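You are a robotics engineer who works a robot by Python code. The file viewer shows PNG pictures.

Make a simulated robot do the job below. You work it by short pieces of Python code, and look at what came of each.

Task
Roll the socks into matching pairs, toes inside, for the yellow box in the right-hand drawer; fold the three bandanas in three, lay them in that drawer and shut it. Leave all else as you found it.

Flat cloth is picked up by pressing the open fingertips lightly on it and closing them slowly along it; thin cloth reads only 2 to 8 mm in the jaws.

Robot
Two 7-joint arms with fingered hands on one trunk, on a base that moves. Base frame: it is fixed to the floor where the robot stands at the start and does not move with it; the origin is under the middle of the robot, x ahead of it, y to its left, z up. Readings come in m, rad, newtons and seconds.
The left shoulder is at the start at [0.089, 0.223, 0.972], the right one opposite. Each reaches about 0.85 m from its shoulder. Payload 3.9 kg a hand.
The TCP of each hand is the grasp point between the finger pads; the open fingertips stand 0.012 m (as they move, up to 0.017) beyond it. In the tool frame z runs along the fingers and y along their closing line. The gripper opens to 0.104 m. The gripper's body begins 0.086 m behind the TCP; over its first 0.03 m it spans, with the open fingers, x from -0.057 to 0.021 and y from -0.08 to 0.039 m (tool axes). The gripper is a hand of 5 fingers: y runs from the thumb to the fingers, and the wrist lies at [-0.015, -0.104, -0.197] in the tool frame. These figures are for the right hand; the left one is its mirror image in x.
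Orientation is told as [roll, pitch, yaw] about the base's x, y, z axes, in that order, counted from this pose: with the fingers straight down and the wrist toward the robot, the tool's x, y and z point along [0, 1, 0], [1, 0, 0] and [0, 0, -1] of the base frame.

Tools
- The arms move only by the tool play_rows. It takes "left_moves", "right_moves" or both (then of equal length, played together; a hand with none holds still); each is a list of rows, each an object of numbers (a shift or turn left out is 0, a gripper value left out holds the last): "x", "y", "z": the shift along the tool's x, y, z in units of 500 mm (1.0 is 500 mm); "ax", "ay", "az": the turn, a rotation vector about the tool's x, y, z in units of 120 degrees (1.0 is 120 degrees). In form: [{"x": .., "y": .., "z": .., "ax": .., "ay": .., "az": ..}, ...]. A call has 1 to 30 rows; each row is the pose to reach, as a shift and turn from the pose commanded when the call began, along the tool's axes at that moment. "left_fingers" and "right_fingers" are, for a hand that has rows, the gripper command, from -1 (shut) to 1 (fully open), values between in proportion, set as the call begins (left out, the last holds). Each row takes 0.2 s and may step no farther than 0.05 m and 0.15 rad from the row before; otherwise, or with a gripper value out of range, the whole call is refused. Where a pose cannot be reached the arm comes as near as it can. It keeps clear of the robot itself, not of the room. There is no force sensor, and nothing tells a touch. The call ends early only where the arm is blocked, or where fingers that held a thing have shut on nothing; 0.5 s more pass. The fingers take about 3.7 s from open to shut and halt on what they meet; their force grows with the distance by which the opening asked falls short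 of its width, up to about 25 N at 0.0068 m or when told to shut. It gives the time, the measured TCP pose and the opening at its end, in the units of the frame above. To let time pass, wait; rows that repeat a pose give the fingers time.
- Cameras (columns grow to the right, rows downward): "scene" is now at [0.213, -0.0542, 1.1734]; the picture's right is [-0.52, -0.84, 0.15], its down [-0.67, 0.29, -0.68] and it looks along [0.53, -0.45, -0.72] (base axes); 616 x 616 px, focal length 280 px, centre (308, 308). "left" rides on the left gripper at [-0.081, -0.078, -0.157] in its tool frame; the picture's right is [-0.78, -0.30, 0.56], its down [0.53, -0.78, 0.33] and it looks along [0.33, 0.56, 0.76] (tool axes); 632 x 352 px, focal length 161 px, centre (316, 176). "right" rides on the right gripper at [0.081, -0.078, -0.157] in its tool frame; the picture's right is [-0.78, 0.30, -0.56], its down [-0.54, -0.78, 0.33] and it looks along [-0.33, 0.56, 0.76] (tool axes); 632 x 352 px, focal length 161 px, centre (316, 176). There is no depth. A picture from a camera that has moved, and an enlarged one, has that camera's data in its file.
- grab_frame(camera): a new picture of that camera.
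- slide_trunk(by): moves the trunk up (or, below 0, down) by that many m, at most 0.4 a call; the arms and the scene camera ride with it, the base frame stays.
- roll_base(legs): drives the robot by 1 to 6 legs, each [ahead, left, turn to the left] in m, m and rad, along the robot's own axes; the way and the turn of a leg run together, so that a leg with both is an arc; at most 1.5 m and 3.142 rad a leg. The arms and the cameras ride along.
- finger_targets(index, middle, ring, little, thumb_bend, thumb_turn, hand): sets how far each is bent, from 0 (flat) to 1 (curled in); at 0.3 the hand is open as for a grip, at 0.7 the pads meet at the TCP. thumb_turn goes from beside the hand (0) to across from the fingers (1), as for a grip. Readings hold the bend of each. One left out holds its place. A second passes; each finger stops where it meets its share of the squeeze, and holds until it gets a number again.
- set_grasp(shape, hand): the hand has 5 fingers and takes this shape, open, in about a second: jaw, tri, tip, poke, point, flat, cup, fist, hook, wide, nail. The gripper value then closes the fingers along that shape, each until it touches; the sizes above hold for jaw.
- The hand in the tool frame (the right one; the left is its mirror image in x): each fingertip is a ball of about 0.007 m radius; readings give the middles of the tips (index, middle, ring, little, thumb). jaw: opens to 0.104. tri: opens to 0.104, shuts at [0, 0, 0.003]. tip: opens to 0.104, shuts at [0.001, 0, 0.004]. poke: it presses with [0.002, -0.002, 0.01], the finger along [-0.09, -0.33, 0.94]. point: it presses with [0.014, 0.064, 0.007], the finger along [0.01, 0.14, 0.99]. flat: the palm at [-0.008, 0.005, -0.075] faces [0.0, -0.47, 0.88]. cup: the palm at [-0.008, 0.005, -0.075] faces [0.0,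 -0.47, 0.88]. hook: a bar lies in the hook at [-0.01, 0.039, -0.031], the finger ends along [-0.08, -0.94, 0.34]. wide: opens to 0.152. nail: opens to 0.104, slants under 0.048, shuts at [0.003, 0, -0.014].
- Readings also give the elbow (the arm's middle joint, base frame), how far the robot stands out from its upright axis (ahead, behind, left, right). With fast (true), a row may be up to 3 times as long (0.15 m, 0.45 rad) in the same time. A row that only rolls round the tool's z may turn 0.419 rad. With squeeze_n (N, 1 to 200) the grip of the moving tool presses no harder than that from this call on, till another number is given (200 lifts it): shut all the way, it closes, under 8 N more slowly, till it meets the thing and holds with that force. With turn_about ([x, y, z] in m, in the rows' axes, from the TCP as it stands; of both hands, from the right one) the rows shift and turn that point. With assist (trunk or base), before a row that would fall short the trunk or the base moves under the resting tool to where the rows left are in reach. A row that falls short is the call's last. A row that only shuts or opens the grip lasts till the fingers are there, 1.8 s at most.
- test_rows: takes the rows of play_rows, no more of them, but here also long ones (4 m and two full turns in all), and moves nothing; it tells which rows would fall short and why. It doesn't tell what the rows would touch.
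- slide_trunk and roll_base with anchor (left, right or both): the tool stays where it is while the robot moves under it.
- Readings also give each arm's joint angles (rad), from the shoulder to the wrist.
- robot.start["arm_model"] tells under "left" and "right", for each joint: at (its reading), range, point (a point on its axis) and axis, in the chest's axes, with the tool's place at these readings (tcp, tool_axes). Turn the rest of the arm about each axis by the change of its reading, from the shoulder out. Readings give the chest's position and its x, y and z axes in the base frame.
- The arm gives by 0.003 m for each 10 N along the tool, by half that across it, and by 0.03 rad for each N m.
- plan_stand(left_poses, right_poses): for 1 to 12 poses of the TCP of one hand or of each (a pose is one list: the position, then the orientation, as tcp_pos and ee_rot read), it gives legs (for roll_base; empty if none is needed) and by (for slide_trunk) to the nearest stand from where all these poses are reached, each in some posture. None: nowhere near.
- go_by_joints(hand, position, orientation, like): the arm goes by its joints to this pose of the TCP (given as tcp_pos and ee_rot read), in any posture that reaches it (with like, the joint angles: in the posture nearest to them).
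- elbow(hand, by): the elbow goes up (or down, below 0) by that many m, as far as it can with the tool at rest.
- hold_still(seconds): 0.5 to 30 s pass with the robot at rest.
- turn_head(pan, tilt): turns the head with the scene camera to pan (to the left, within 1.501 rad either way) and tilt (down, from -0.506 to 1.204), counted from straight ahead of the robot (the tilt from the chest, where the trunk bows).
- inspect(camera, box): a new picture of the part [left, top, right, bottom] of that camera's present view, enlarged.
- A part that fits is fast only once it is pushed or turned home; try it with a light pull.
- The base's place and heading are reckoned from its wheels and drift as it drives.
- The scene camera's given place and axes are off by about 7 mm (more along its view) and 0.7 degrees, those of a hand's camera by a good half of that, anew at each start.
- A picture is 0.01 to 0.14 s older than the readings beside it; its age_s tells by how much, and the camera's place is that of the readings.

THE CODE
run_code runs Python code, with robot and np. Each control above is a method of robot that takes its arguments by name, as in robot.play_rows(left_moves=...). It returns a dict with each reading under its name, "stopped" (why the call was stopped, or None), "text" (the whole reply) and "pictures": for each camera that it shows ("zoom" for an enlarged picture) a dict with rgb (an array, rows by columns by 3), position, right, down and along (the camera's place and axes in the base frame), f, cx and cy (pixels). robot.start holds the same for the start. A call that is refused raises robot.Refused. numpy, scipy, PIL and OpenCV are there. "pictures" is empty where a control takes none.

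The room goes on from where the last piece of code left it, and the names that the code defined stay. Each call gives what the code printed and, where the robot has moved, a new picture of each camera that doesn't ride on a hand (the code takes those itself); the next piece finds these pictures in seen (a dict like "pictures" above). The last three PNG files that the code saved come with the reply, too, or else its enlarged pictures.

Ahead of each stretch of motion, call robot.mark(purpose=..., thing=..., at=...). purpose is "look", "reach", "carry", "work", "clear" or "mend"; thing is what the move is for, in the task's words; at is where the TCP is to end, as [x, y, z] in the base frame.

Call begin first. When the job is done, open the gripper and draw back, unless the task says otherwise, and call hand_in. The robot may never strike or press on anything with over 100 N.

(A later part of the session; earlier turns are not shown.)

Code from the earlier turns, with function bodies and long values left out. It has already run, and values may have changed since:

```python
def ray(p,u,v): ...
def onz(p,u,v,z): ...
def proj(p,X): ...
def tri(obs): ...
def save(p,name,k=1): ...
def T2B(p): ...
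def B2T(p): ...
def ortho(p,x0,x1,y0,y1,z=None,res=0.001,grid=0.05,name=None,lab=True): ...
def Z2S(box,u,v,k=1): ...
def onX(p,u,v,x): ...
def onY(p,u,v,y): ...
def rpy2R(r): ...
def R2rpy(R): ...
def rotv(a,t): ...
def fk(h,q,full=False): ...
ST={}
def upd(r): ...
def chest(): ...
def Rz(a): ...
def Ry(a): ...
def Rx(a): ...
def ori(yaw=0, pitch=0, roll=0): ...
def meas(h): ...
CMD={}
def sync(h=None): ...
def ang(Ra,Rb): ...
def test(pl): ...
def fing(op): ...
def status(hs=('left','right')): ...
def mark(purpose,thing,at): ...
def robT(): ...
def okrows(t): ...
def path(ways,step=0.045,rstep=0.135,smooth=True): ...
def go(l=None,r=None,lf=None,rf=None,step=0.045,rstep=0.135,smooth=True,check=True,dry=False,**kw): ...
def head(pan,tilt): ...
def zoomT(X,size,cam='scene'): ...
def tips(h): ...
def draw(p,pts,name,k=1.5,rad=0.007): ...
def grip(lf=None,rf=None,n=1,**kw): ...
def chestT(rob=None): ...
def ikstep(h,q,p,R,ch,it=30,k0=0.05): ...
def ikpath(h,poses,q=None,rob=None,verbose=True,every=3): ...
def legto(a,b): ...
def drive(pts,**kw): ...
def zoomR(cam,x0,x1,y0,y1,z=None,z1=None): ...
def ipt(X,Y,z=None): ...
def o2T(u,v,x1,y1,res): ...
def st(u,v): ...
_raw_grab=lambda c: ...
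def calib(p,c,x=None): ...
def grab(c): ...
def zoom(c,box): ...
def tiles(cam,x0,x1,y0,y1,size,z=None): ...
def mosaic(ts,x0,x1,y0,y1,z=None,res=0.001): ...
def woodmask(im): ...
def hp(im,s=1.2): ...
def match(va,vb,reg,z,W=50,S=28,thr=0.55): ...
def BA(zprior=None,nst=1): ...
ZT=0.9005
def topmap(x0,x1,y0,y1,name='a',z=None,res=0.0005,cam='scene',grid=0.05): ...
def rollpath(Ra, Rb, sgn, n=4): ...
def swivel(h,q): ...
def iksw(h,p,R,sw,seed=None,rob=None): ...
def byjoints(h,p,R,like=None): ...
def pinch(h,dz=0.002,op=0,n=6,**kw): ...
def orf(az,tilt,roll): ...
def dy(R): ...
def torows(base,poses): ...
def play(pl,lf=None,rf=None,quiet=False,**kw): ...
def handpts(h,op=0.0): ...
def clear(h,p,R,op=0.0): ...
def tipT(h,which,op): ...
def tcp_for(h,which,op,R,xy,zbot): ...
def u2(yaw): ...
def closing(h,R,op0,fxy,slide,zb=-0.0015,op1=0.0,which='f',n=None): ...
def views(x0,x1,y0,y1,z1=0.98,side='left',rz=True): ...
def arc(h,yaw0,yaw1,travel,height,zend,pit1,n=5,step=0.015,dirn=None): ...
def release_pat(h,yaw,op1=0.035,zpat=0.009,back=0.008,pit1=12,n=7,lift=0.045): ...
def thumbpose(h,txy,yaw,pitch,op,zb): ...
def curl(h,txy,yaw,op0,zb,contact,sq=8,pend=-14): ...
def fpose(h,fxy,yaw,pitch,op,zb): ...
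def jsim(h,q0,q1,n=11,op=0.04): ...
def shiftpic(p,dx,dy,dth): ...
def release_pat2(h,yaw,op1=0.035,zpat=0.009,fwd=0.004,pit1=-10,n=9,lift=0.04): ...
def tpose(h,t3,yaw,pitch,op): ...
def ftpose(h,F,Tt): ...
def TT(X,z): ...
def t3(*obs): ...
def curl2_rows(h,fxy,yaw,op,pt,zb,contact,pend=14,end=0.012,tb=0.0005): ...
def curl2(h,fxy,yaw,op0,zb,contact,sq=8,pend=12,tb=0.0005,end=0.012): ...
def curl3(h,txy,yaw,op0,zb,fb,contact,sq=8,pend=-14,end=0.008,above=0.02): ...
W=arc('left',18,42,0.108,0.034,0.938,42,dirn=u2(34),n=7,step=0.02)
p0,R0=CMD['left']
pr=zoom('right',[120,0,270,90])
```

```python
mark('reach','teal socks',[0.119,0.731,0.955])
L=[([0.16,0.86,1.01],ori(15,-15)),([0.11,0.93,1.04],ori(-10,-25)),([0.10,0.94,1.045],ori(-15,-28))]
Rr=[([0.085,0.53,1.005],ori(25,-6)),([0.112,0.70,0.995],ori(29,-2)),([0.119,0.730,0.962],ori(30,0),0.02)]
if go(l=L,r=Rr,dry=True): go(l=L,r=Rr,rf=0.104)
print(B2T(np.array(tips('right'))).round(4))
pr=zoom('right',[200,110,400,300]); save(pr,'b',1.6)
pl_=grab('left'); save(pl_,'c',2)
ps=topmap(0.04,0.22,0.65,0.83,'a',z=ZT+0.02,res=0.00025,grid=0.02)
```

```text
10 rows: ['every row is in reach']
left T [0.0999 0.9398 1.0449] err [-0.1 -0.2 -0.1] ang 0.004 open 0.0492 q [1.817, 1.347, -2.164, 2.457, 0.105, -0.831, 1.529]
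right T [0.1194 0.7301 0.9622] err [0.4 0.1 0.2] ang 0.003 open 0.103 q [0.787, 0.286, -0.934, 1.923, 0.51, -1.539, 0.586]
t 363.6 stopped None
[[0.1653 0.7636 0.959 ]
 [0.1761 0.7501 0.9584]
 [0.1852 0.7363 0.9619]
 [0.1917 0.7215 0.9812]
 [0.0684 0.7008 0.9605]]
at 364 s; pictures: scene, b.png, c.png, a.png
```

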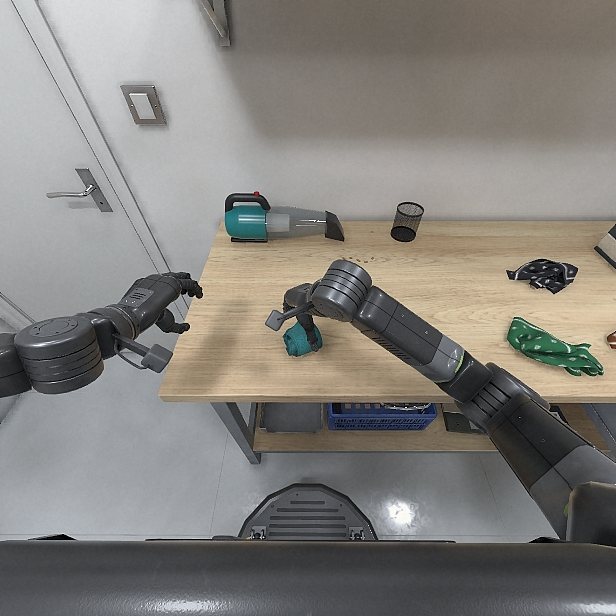

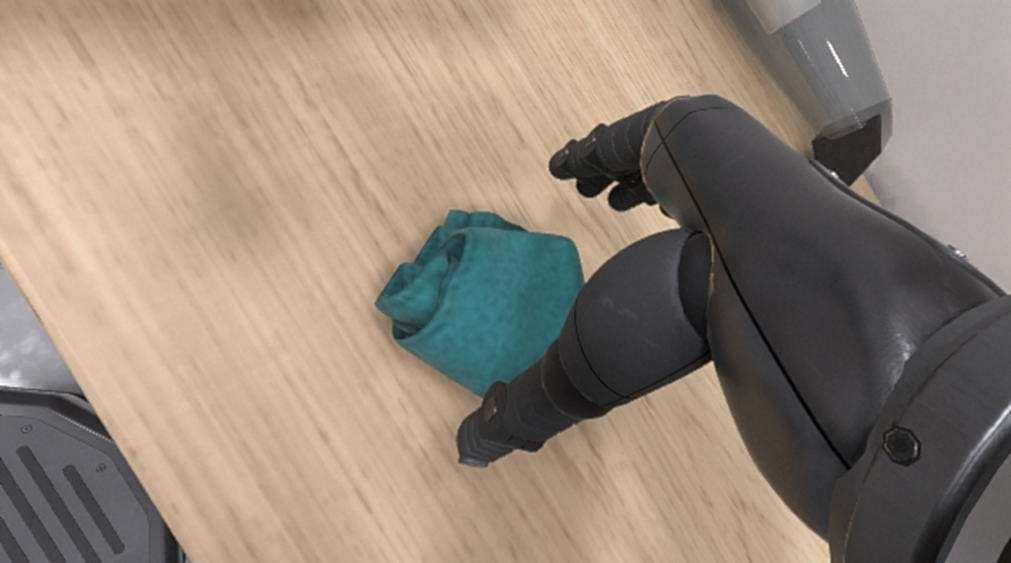

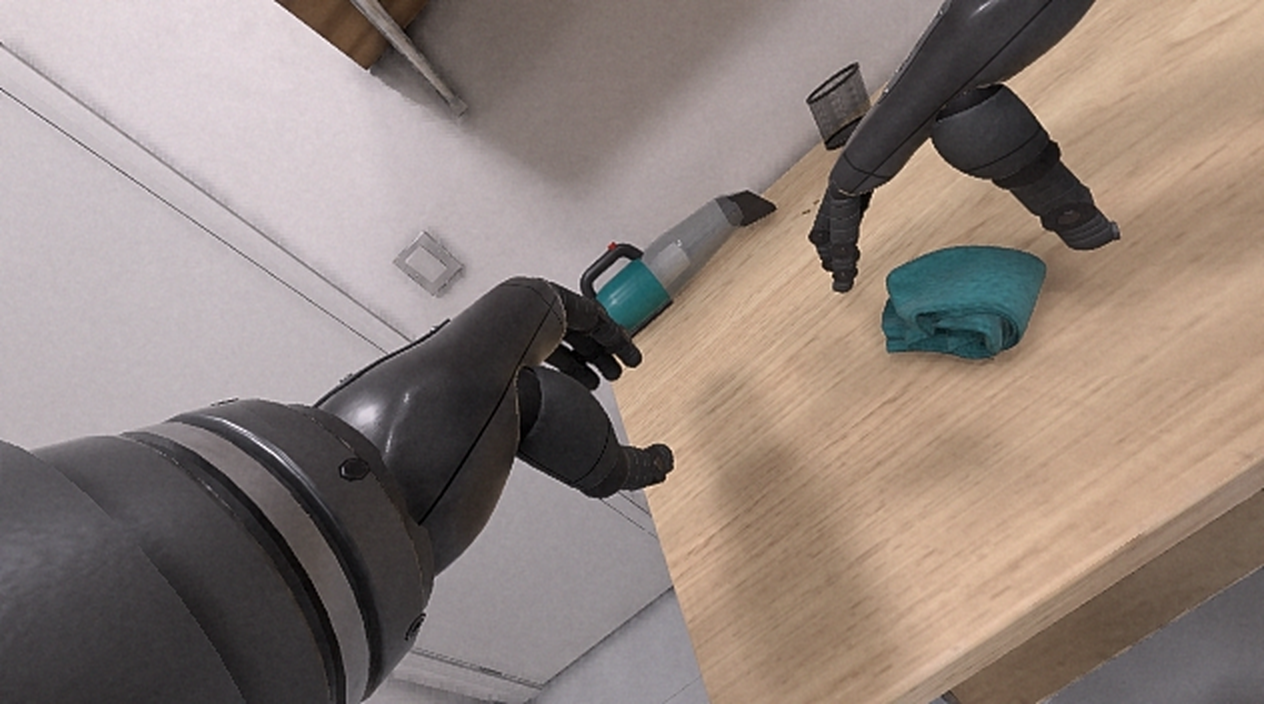

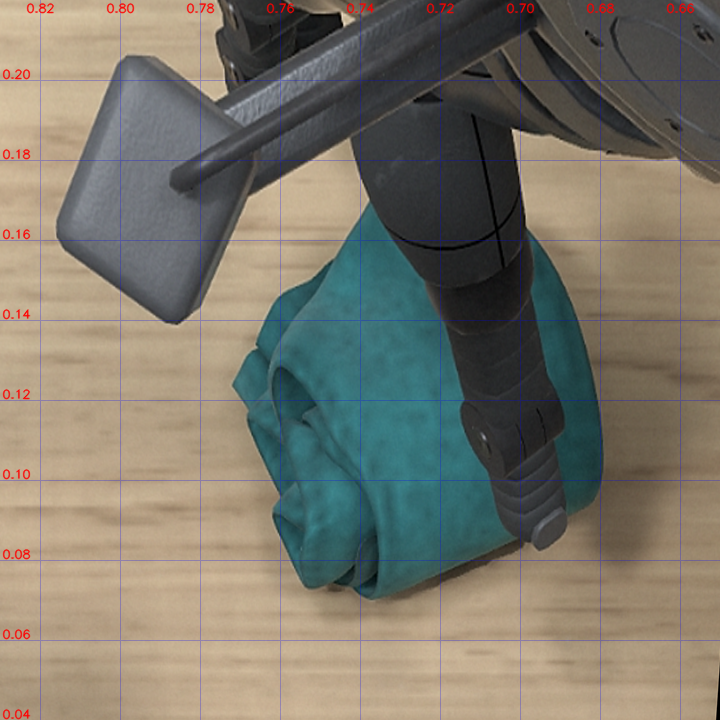

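```python
q=zoom('left',[425,105,545,195]); save(q,'a',1.5)
mark('reach','teal socks',[0.116,0.731,0.914])
go(r=[([0.116,0.731,0.93],ori(30,0),0.02),([0.116,0.731,0.9138],ori(30,0),0.01)],quiet=True)
p0,R0=CMD['right']
grip(rf=0.032,n=4,squeeze_n=6)
mark('carry','teal socks',[0.112,0.725,0.965])
go(r=[(p0+[0,0,0.015],R0,0.01),(p0+[-0.004,-0.006,0.05],R0,0.02)])
q=zoom('left',[415,75,555,195]); save(q,'b',1.5)
pr=zoom('right',[220,130,380,280]); save(pr,'c',1.5)
```

```text
right T [0.1159 0.7305 0.9143] err [-0.1 -0.5  0.5] ang 0.003 open 0.021 q [0.703, 0.305, -0.976, 1.881, 0.436, -1.428, 0.579]
t 367.5 stopped None
right T [0.1124 0.7251 0.9643] err [0.4 0.1 0.5] ang 0.003 open 0.0118 q [0.771, 0.298, -0.922, 1.96, 0.508, -1.559, 0.588]
t 369.2 stopped None
at 369 s; pictures: scene, a.png, b.png, c.png
```

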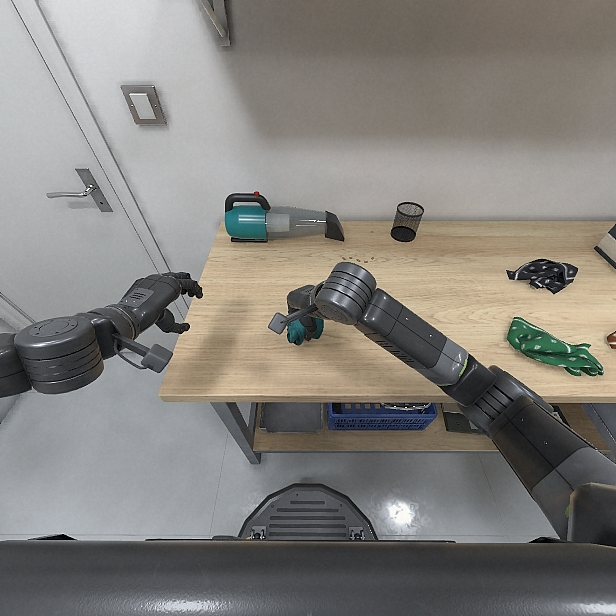

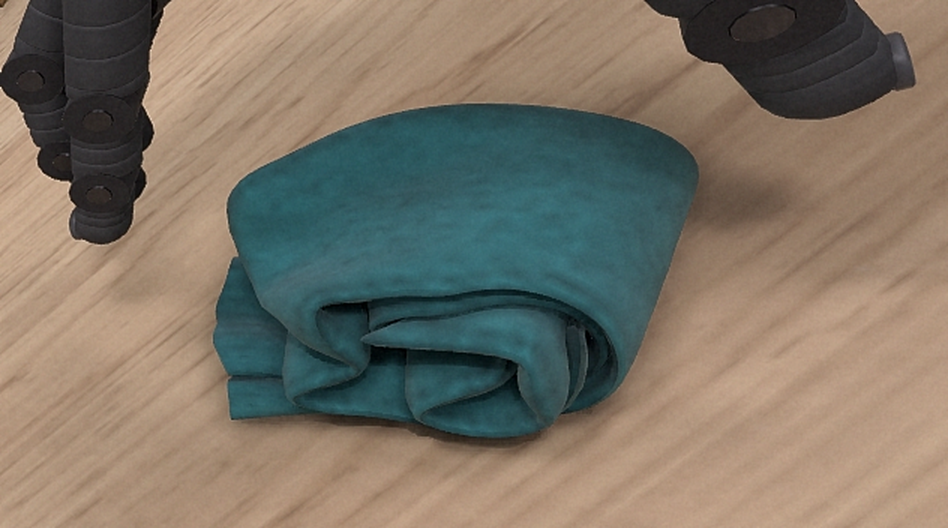

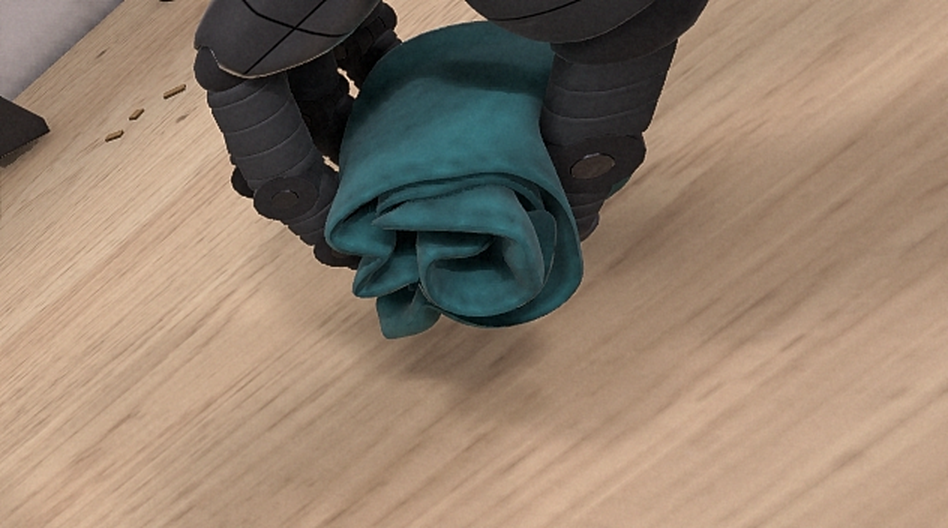

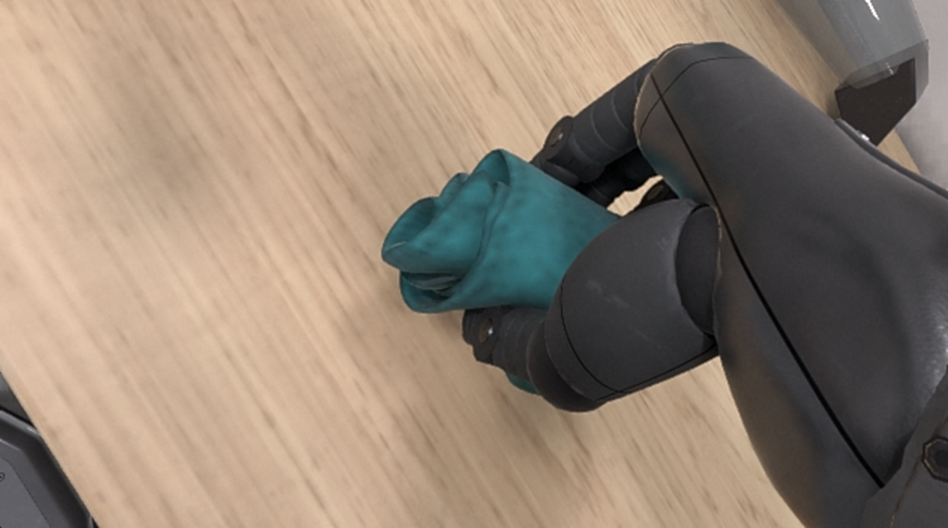

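```python
p=topmap(-0.02,0.48,-0.12,0.36,'a',z=ZT+0.01,res=0.0005,grid=0.05)
q=zoom('scene',[495,300,616,400]); save(q,'b',1.5)
q=zoom('scene',[495,235,595,315]); save(q,'c',1.5)
print({k:v for k,v in ST.items() if k not in('text','pictures')})
```

```text
{'stopped': None, 'taken': '', 'time': 369.2, 'left_tcp_pos': [1.0464, 0.6345, 1.0448], 'left_ee_rot': [0.005, -0.489, -0.651], 'left_opening': 0.0492, 'left_shape': 'jaw', 'left_bend': [0.51, 0.51, 0.51, 0.51, 0.51, 1.0], 'left_fingertips': [[-0.0058, 0.0321, 0.0041], [0.0107, 0.0326, 0.0039], [0.0265, 0.0322, -0.0002], [0.0432, 0.0352, -0.012], [-0.0003, -0.0325, 0.003]], 'left_joint angles': [1.817, 1.349, -2.164, 2.457, 0.105, -0.831, 1.529], 'left_elbow': [0.871, 1.046, 1.255], 'right_tcp_pos': [0.9768, 0.4309, 0.9643], 'right_ee_rot': [0.002, 0.0, 0.138], 'right_opening': 0.0118, 'right_shape': 'jaw', 'right_bend': [0.67, 0.68, 0.71, 0.71, 0.59, 1.0], 'right_fingertips': [[0.0061, 0.0099, 0.0037], [-0.0115, 0.009, 0.0037], [-0.0279, 0.0034, 0.002], [-0.0422, 0.005, -0.0114], [-0.0003, -0.0216, 0.0032]], 'right_joint angles': [0.771, 0.298, -0.922, 1.96, 0.508, -1.559, 0.588], 'right_elbow': [0.68, 0.213, 1.024], 'trunk travel left (down, up)': [-0.359, 0.033], 'robot x, y, heading': [0.5745, 0.5888, -0.391], 'stands out': [0.49, 0.33, 0.61, 0.37], 'chest position': [0.5485, 0.5977, 1.2441], 'chest axes': [[0.9245, -0.3811, -0.0055], [0.381, 0.9246, -0.0014], [0.0056, -0.0009, 1.0]], 'head pan, tilt': [0.002, 0.852], "left joints allow a turn about the tool's z of": [0.524, -1.745], "right joints allow a turn about the tool's z of": [0.698, -3.491]}
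at 369 s; pictures: a.png, b.png, c.png
```

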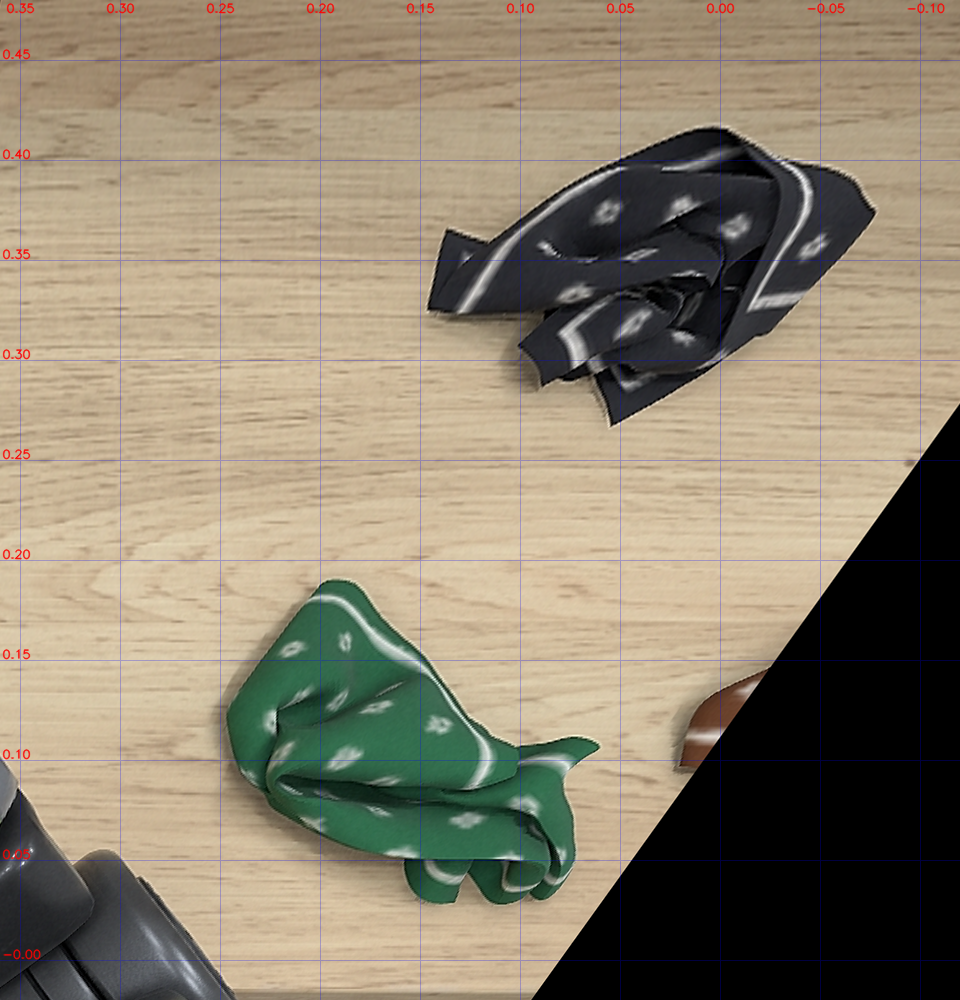

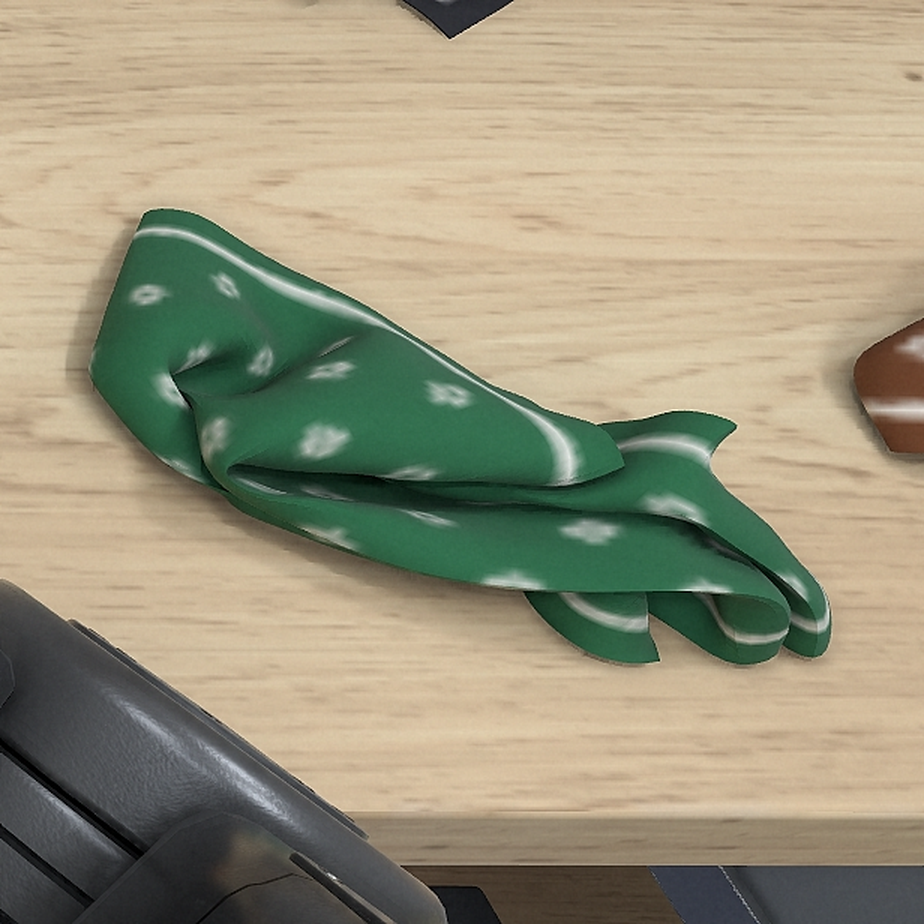

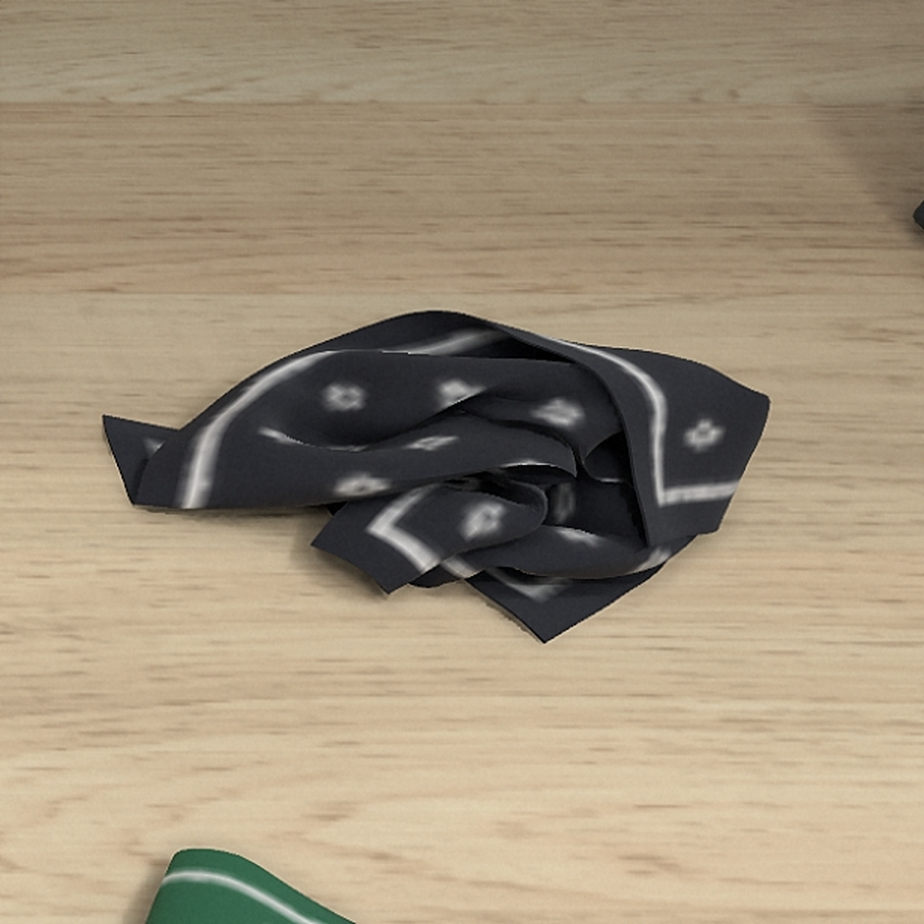

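```python
mark('carry','teal socks',[0.11,0.505,0.965])
drive([[-0.32,0.50,0.0]])
head(-0.75,0.95)
status()
p=grab('scene')
topmap(-0.36,0.06,-0.5,0.06,'a',z=0.77,res=0.0006,grid=0.05)
topmap(-0.05,0.5,-0.25,0.36,'b',z=ZT,res=0.0006,grid=0.05)
```

```text
legs [[0.0, -0.219, 0.004]] now [-0.3212  0.4901  0.0002] stopped None out [0.48, 0.33, 0.61, 0.38]
left T [0.0978 0.719  1.0444] err [ 0.1  1.  -0.2] ang 0.002 open 0.0492 q [1.815, 1.349, -2.162, 2.456, 0.103, -0.829, 1.532]
right T [0.1113 0.5038 0.9641] err [0.1 1.  0.1] ang 0.003 open 0.0116 q [0.771, 0.298, -0.923, 1.96, 0.508, -1.559, 0.588]
t 378.8 stopped None
at 379 s; pictures: scene, a.png, b.png
```

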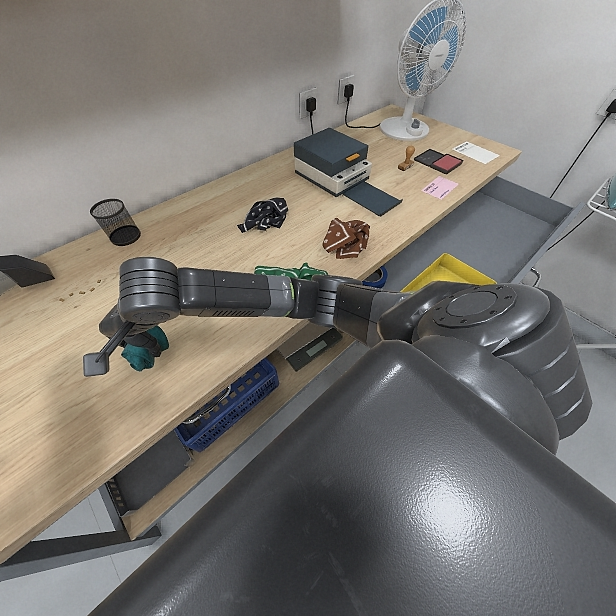

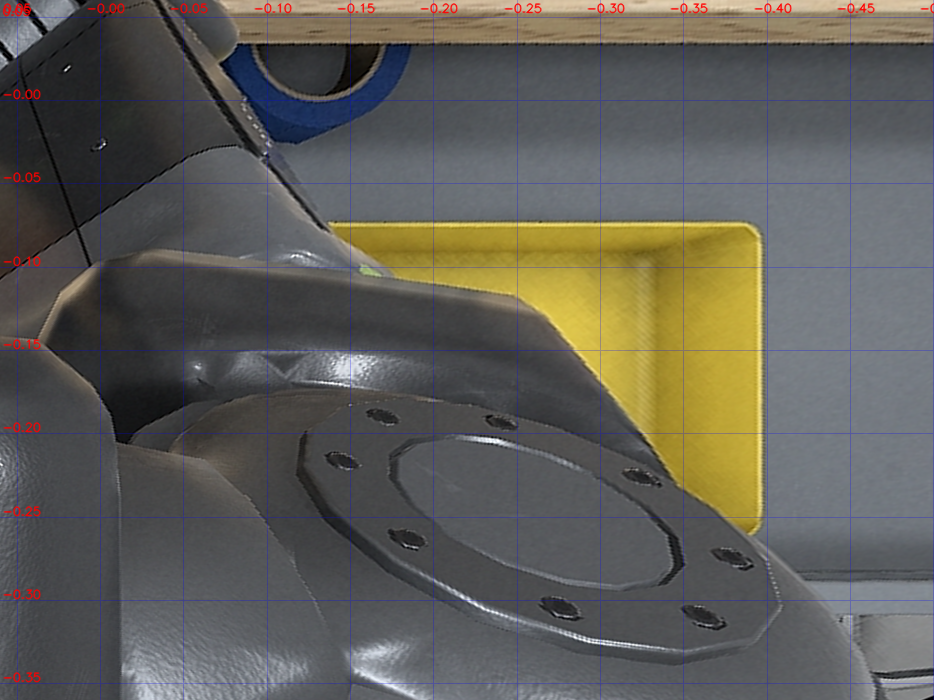

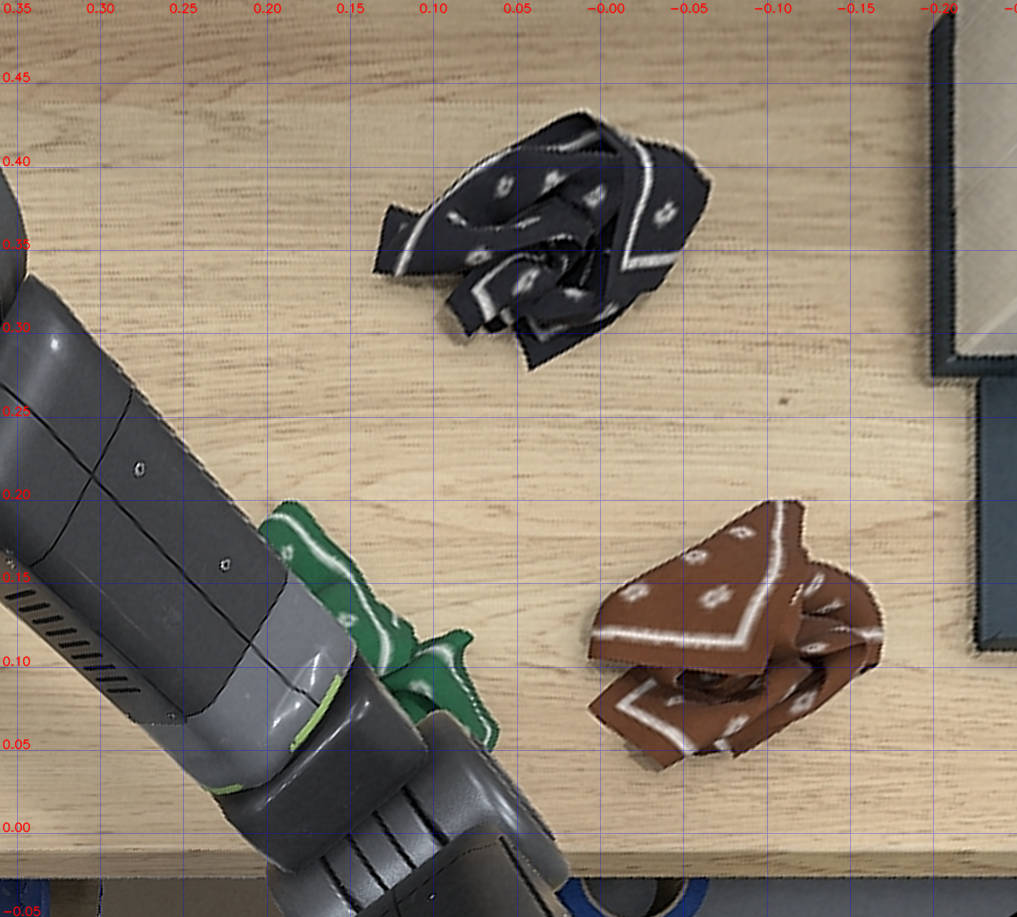

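```python
mark('carry','teal socks',[-0.172,-0.235,0.86])
W=[([0.15,0.38,1.0],ori(10,0)),([0.12,0.10,1.0],ori(-35,0)),([-0.06,-0.14,0.975],ori(-65,-3)),([-0.165,-0.228,0.91],ori(-80,-4)),([-0.172,-0.235,0.86],ori(-85,-4),0.025)]
if go(r=W,dry=True): go(r=W)
pr=grab('right'); save(pr,'b',2)
topmap(-0.32,0.0,-0.42,0.04,'a',z=0.765,res=0.0005,grid=0.05,cam='right')
```

```text
22 rows: ['every row is in reach']
right T [-0.1719 -0.2347  0.8602] err [0.1 0.3 0.2] ang 0.004 open 0.009 q [-0.574, 0.632, 0.901, 1.695, 0.265, -1.257, 0.948]
t 384.4 stopped None
at 386 s; pictures: scene, b.png, a.png
```

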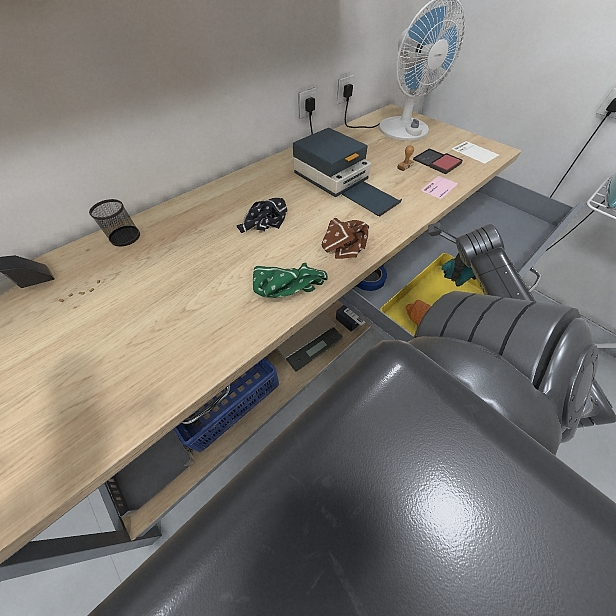

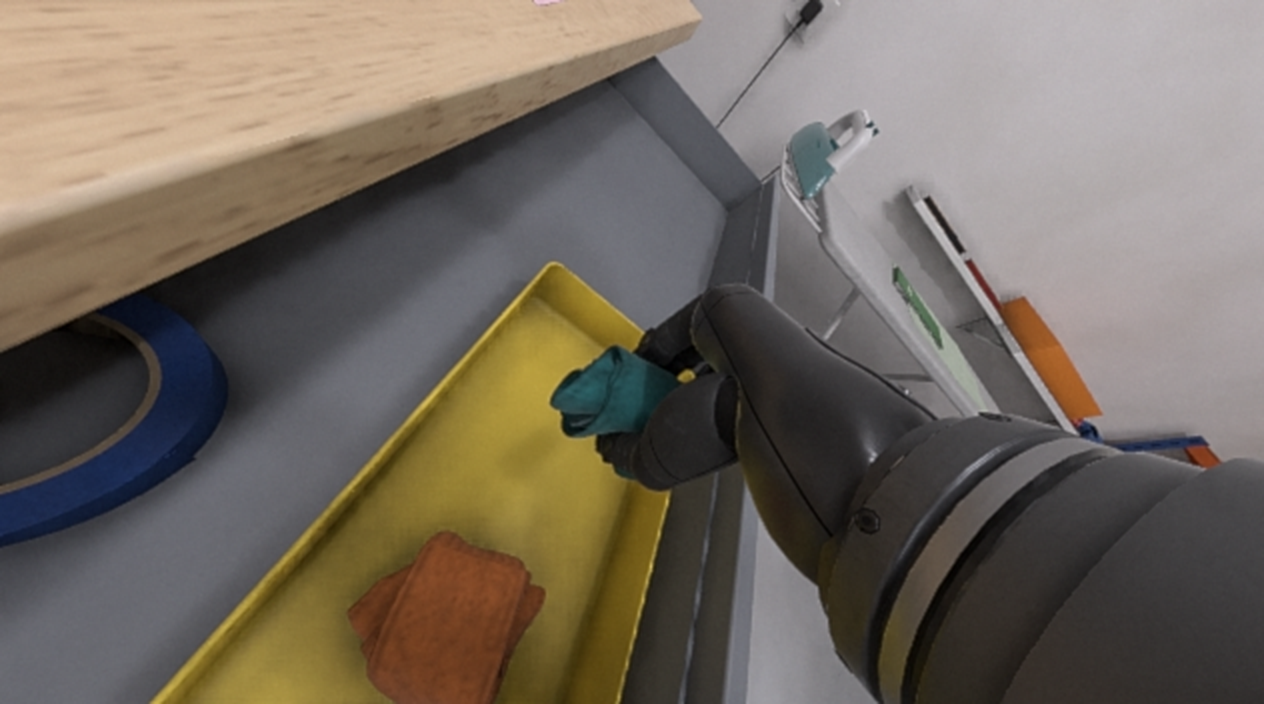

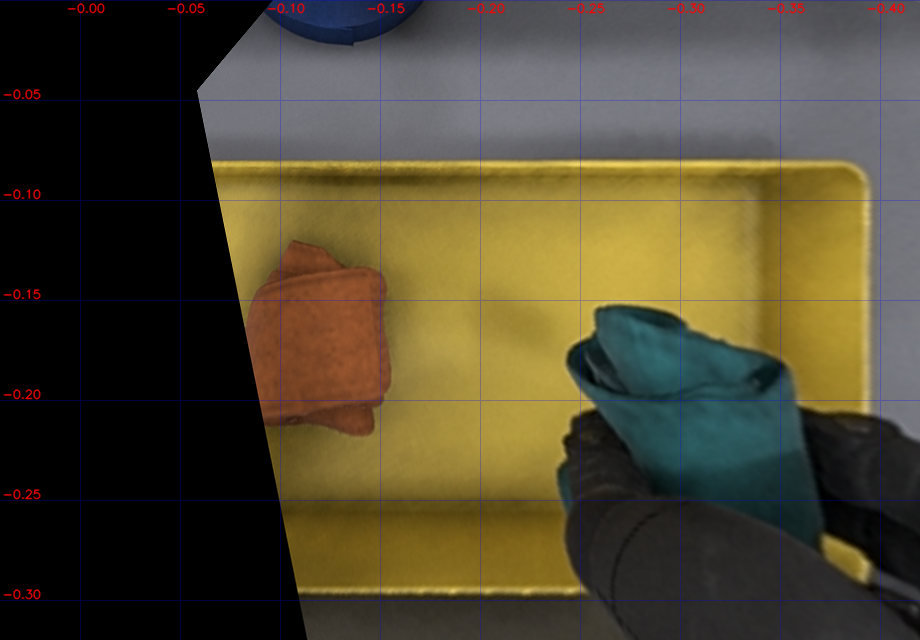

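```python
mark('carry','teal socks',[-0.17,-0.238,0.772])
go(r=[([-0.170,-0.238,0.80],ori(-87,0),0.025),([-0.170,-0.238,0.772],ori(-87,0),0.012)],quiet=True)
mark('clear','teal socks',[-0.17,-0.238,0.86])
grip(rf=0.088,n=3,quiet=True)
go(r=[([-0.170,-0.238,0.80],ori(-87,0),0.02),([-0.168,-0.232,0.865],ori(-85,-3),0.03)])
pr=zoom('right',[170,130,370,330]); save(pr,'b',1.8)
q=zoom('scene',[385,240,505,350]); save(q,'a',1.3)
```

```text
right T [-0.168  -0.2316  0.8655] err [-0.   0.4  0.5] ang 0.003 open 0.0888 q [-0.576, 0.648, 0.906, 1.703, 0.295, -1.286, 0.948]
t 390.5 stopped None
at 390 s; pictures: scene, b.png, a.png
```

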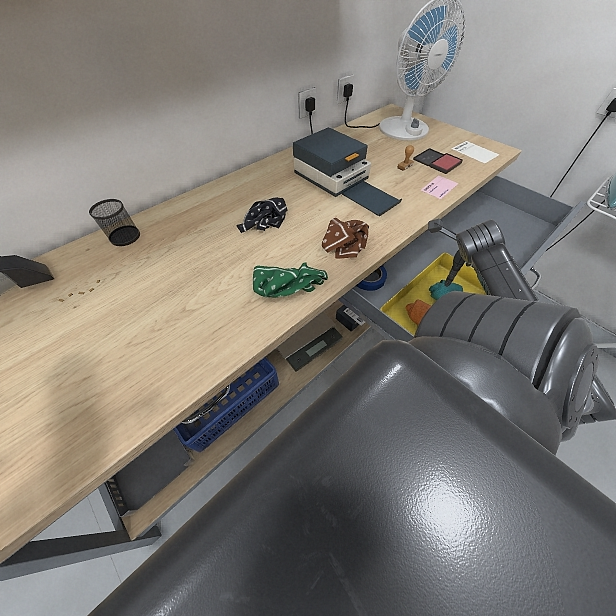

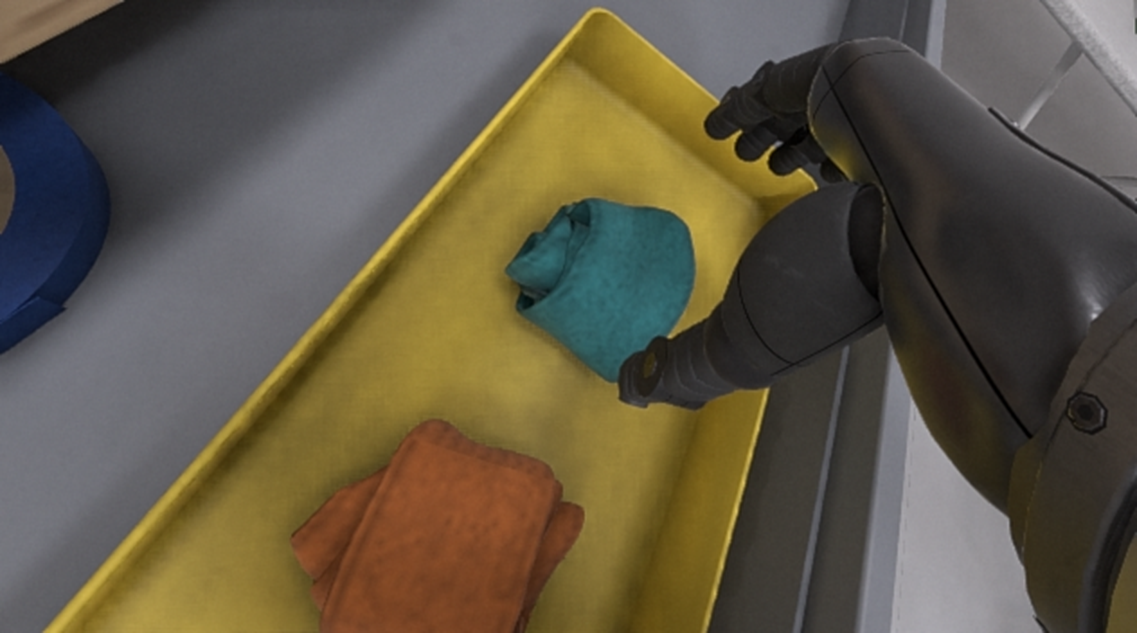

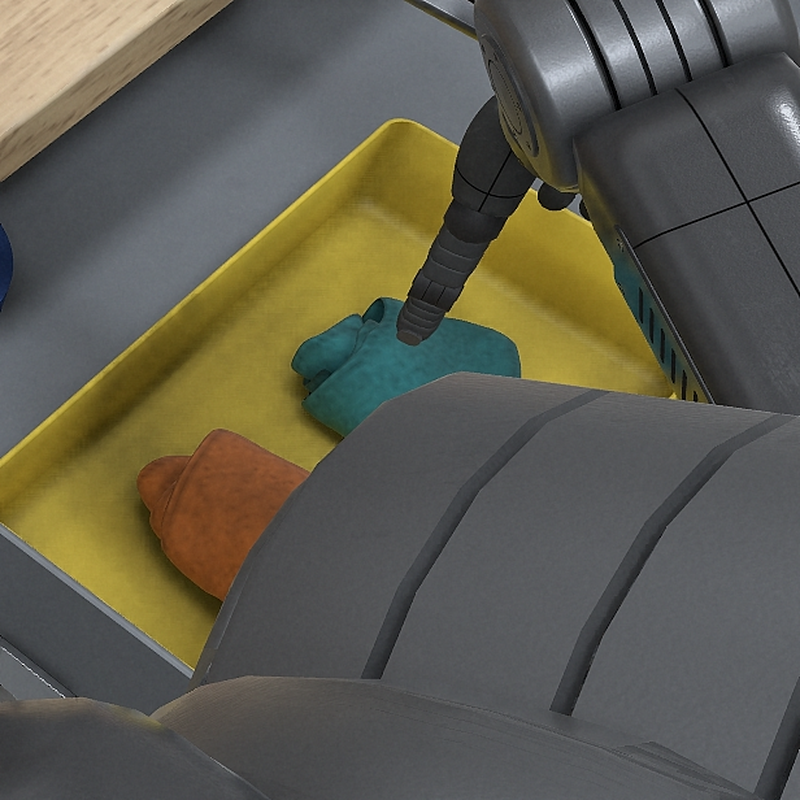

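```python
pg=zoom('scene',[245,240,335,320]); save(pg,'a',1.6)
pb=zoom('scene',[312,205,378,268]); save(pb,'b',1.6)
pk=zoom('scene',[230,185,295,245]); save(pk,'c',1.6)
```

```text
at 390 s; pictures: a.png, b.png, c.png
```

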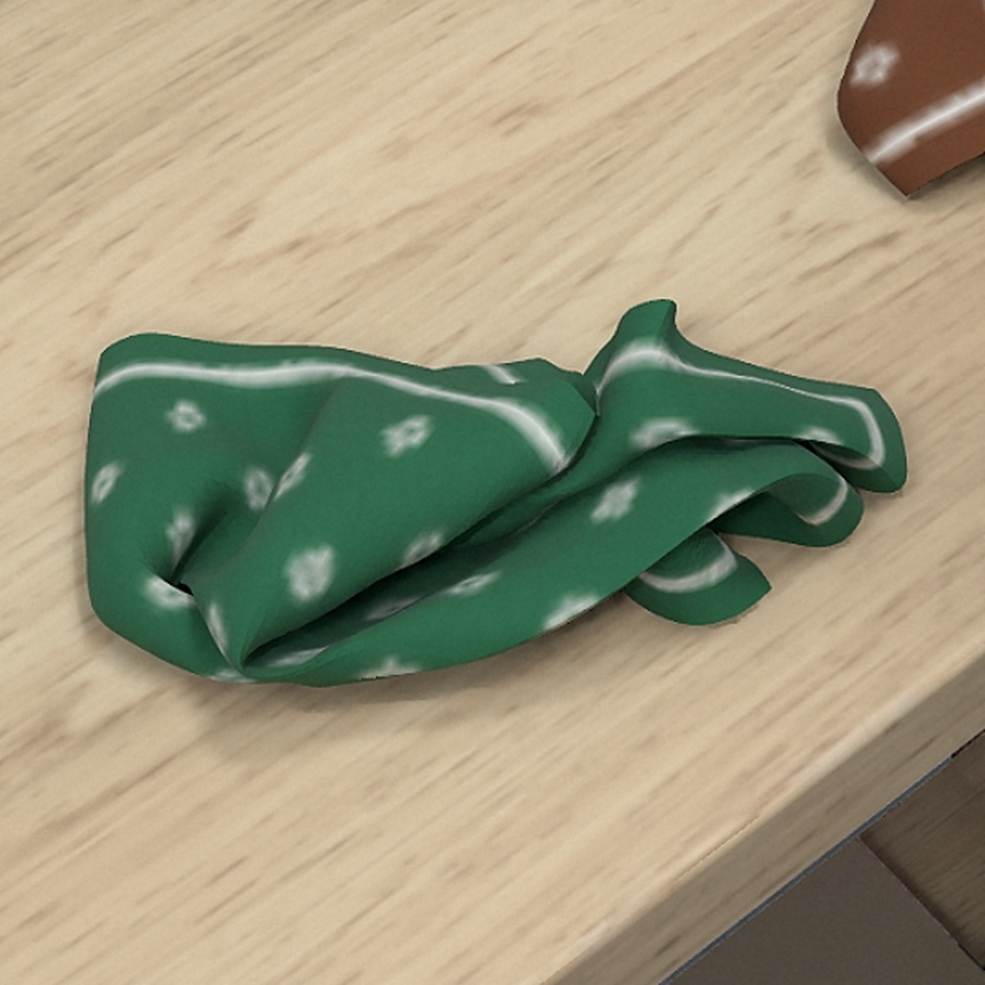

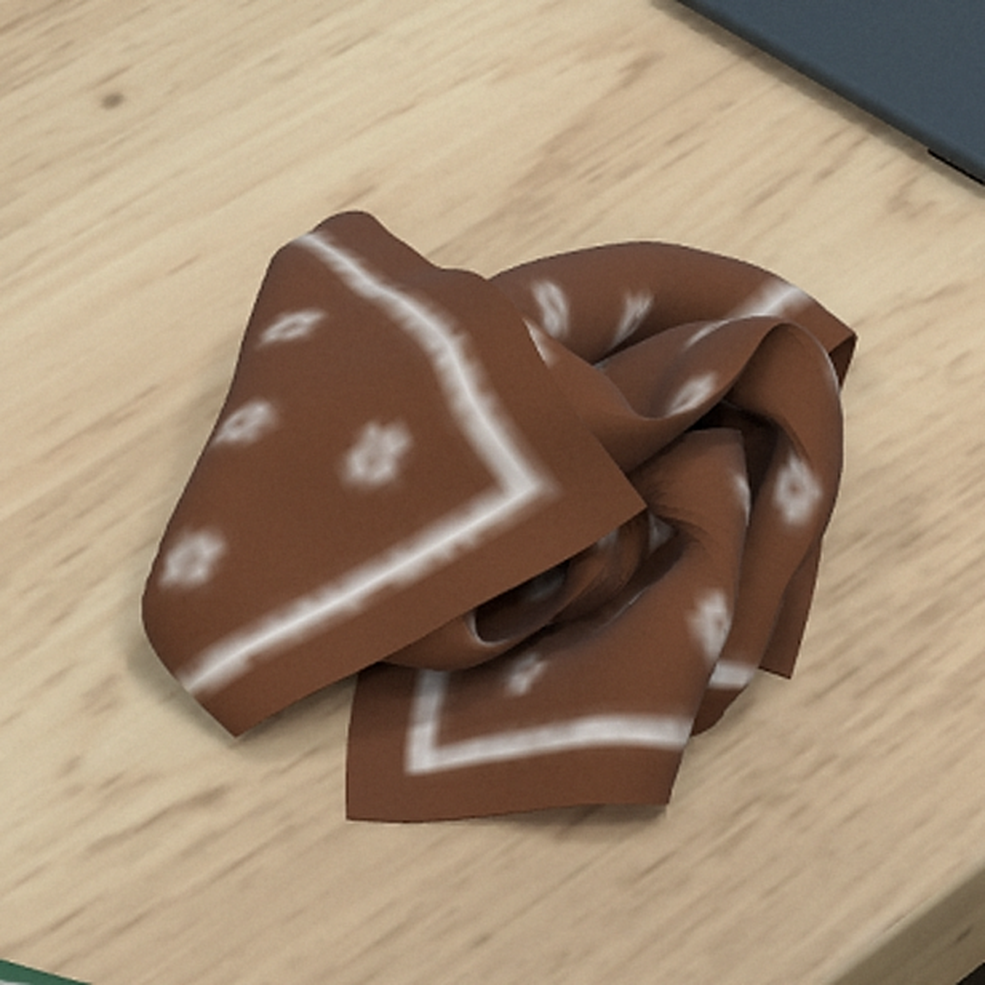

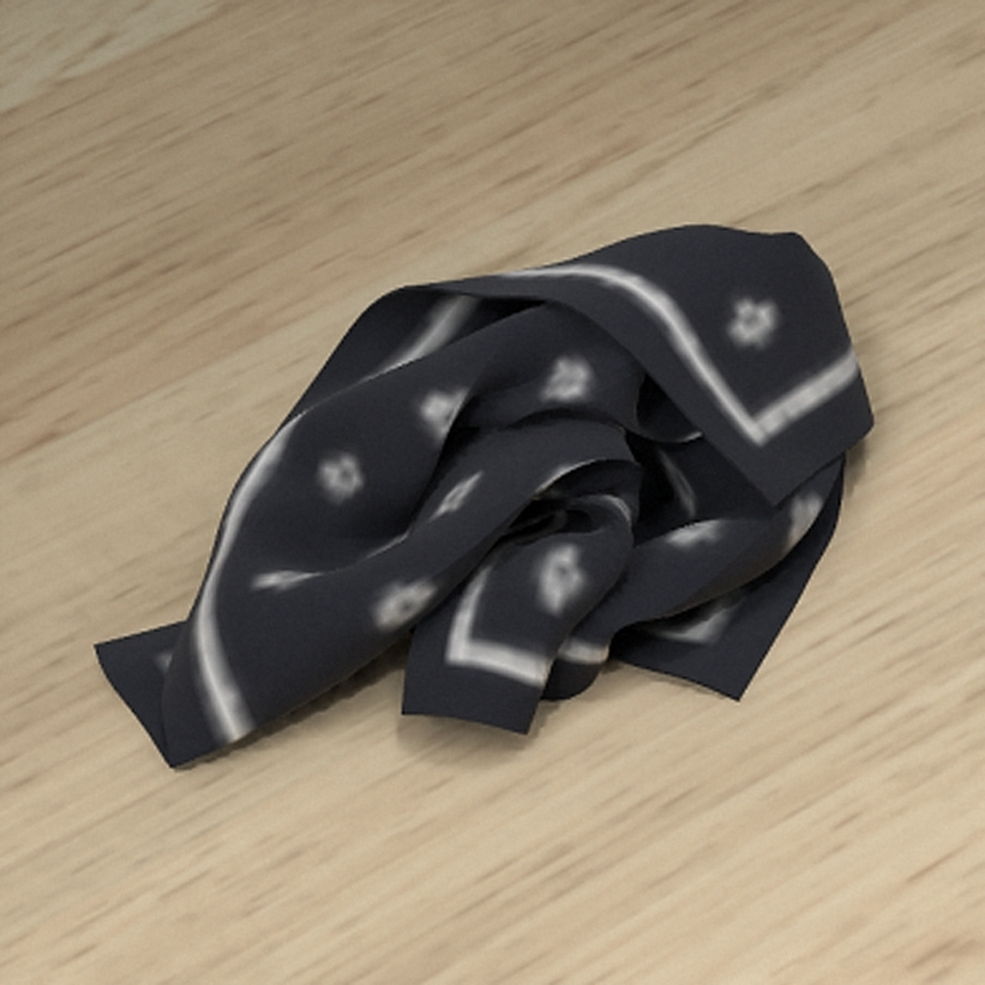

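```python
mark('reach','brown bandana',[0.07,-0.01,0.975])
W=[([-0.15,-0.21,0.94],ori(-83,-4)),([-0.04,-0.09,0.995],ori(-80,-4)),([0.068,-0.005,0.978],ori(-80,-3),0.03)]
if go(r=W,dry=True): go(r=W,rf=0.026)
pr=grab('right'); save(pr,'c',2)
pr=topmap(0.0,0.24,-0.2,0.06,'b',z=ZT+0.004,res=0.0003,grid=0.02,cam='right')
ortho(pb,0.0,0.24,-0.2,0.06,z=ZT+0.004,res=0.0003,name='a',grid=0.02)
```

```text
11 rows: ['every row is in reach']
right T [ 0.068  -0.0038  0.9784] err [0.  1.2 0.4] ang 0.005 open 0.027 q [0.319, 0.99, -0.188, 1.957, 0.344, -2.014, 1.545]
t 393.7 stopped None
at 394 s; pictures: scene, c.png, b.png, a.png
```

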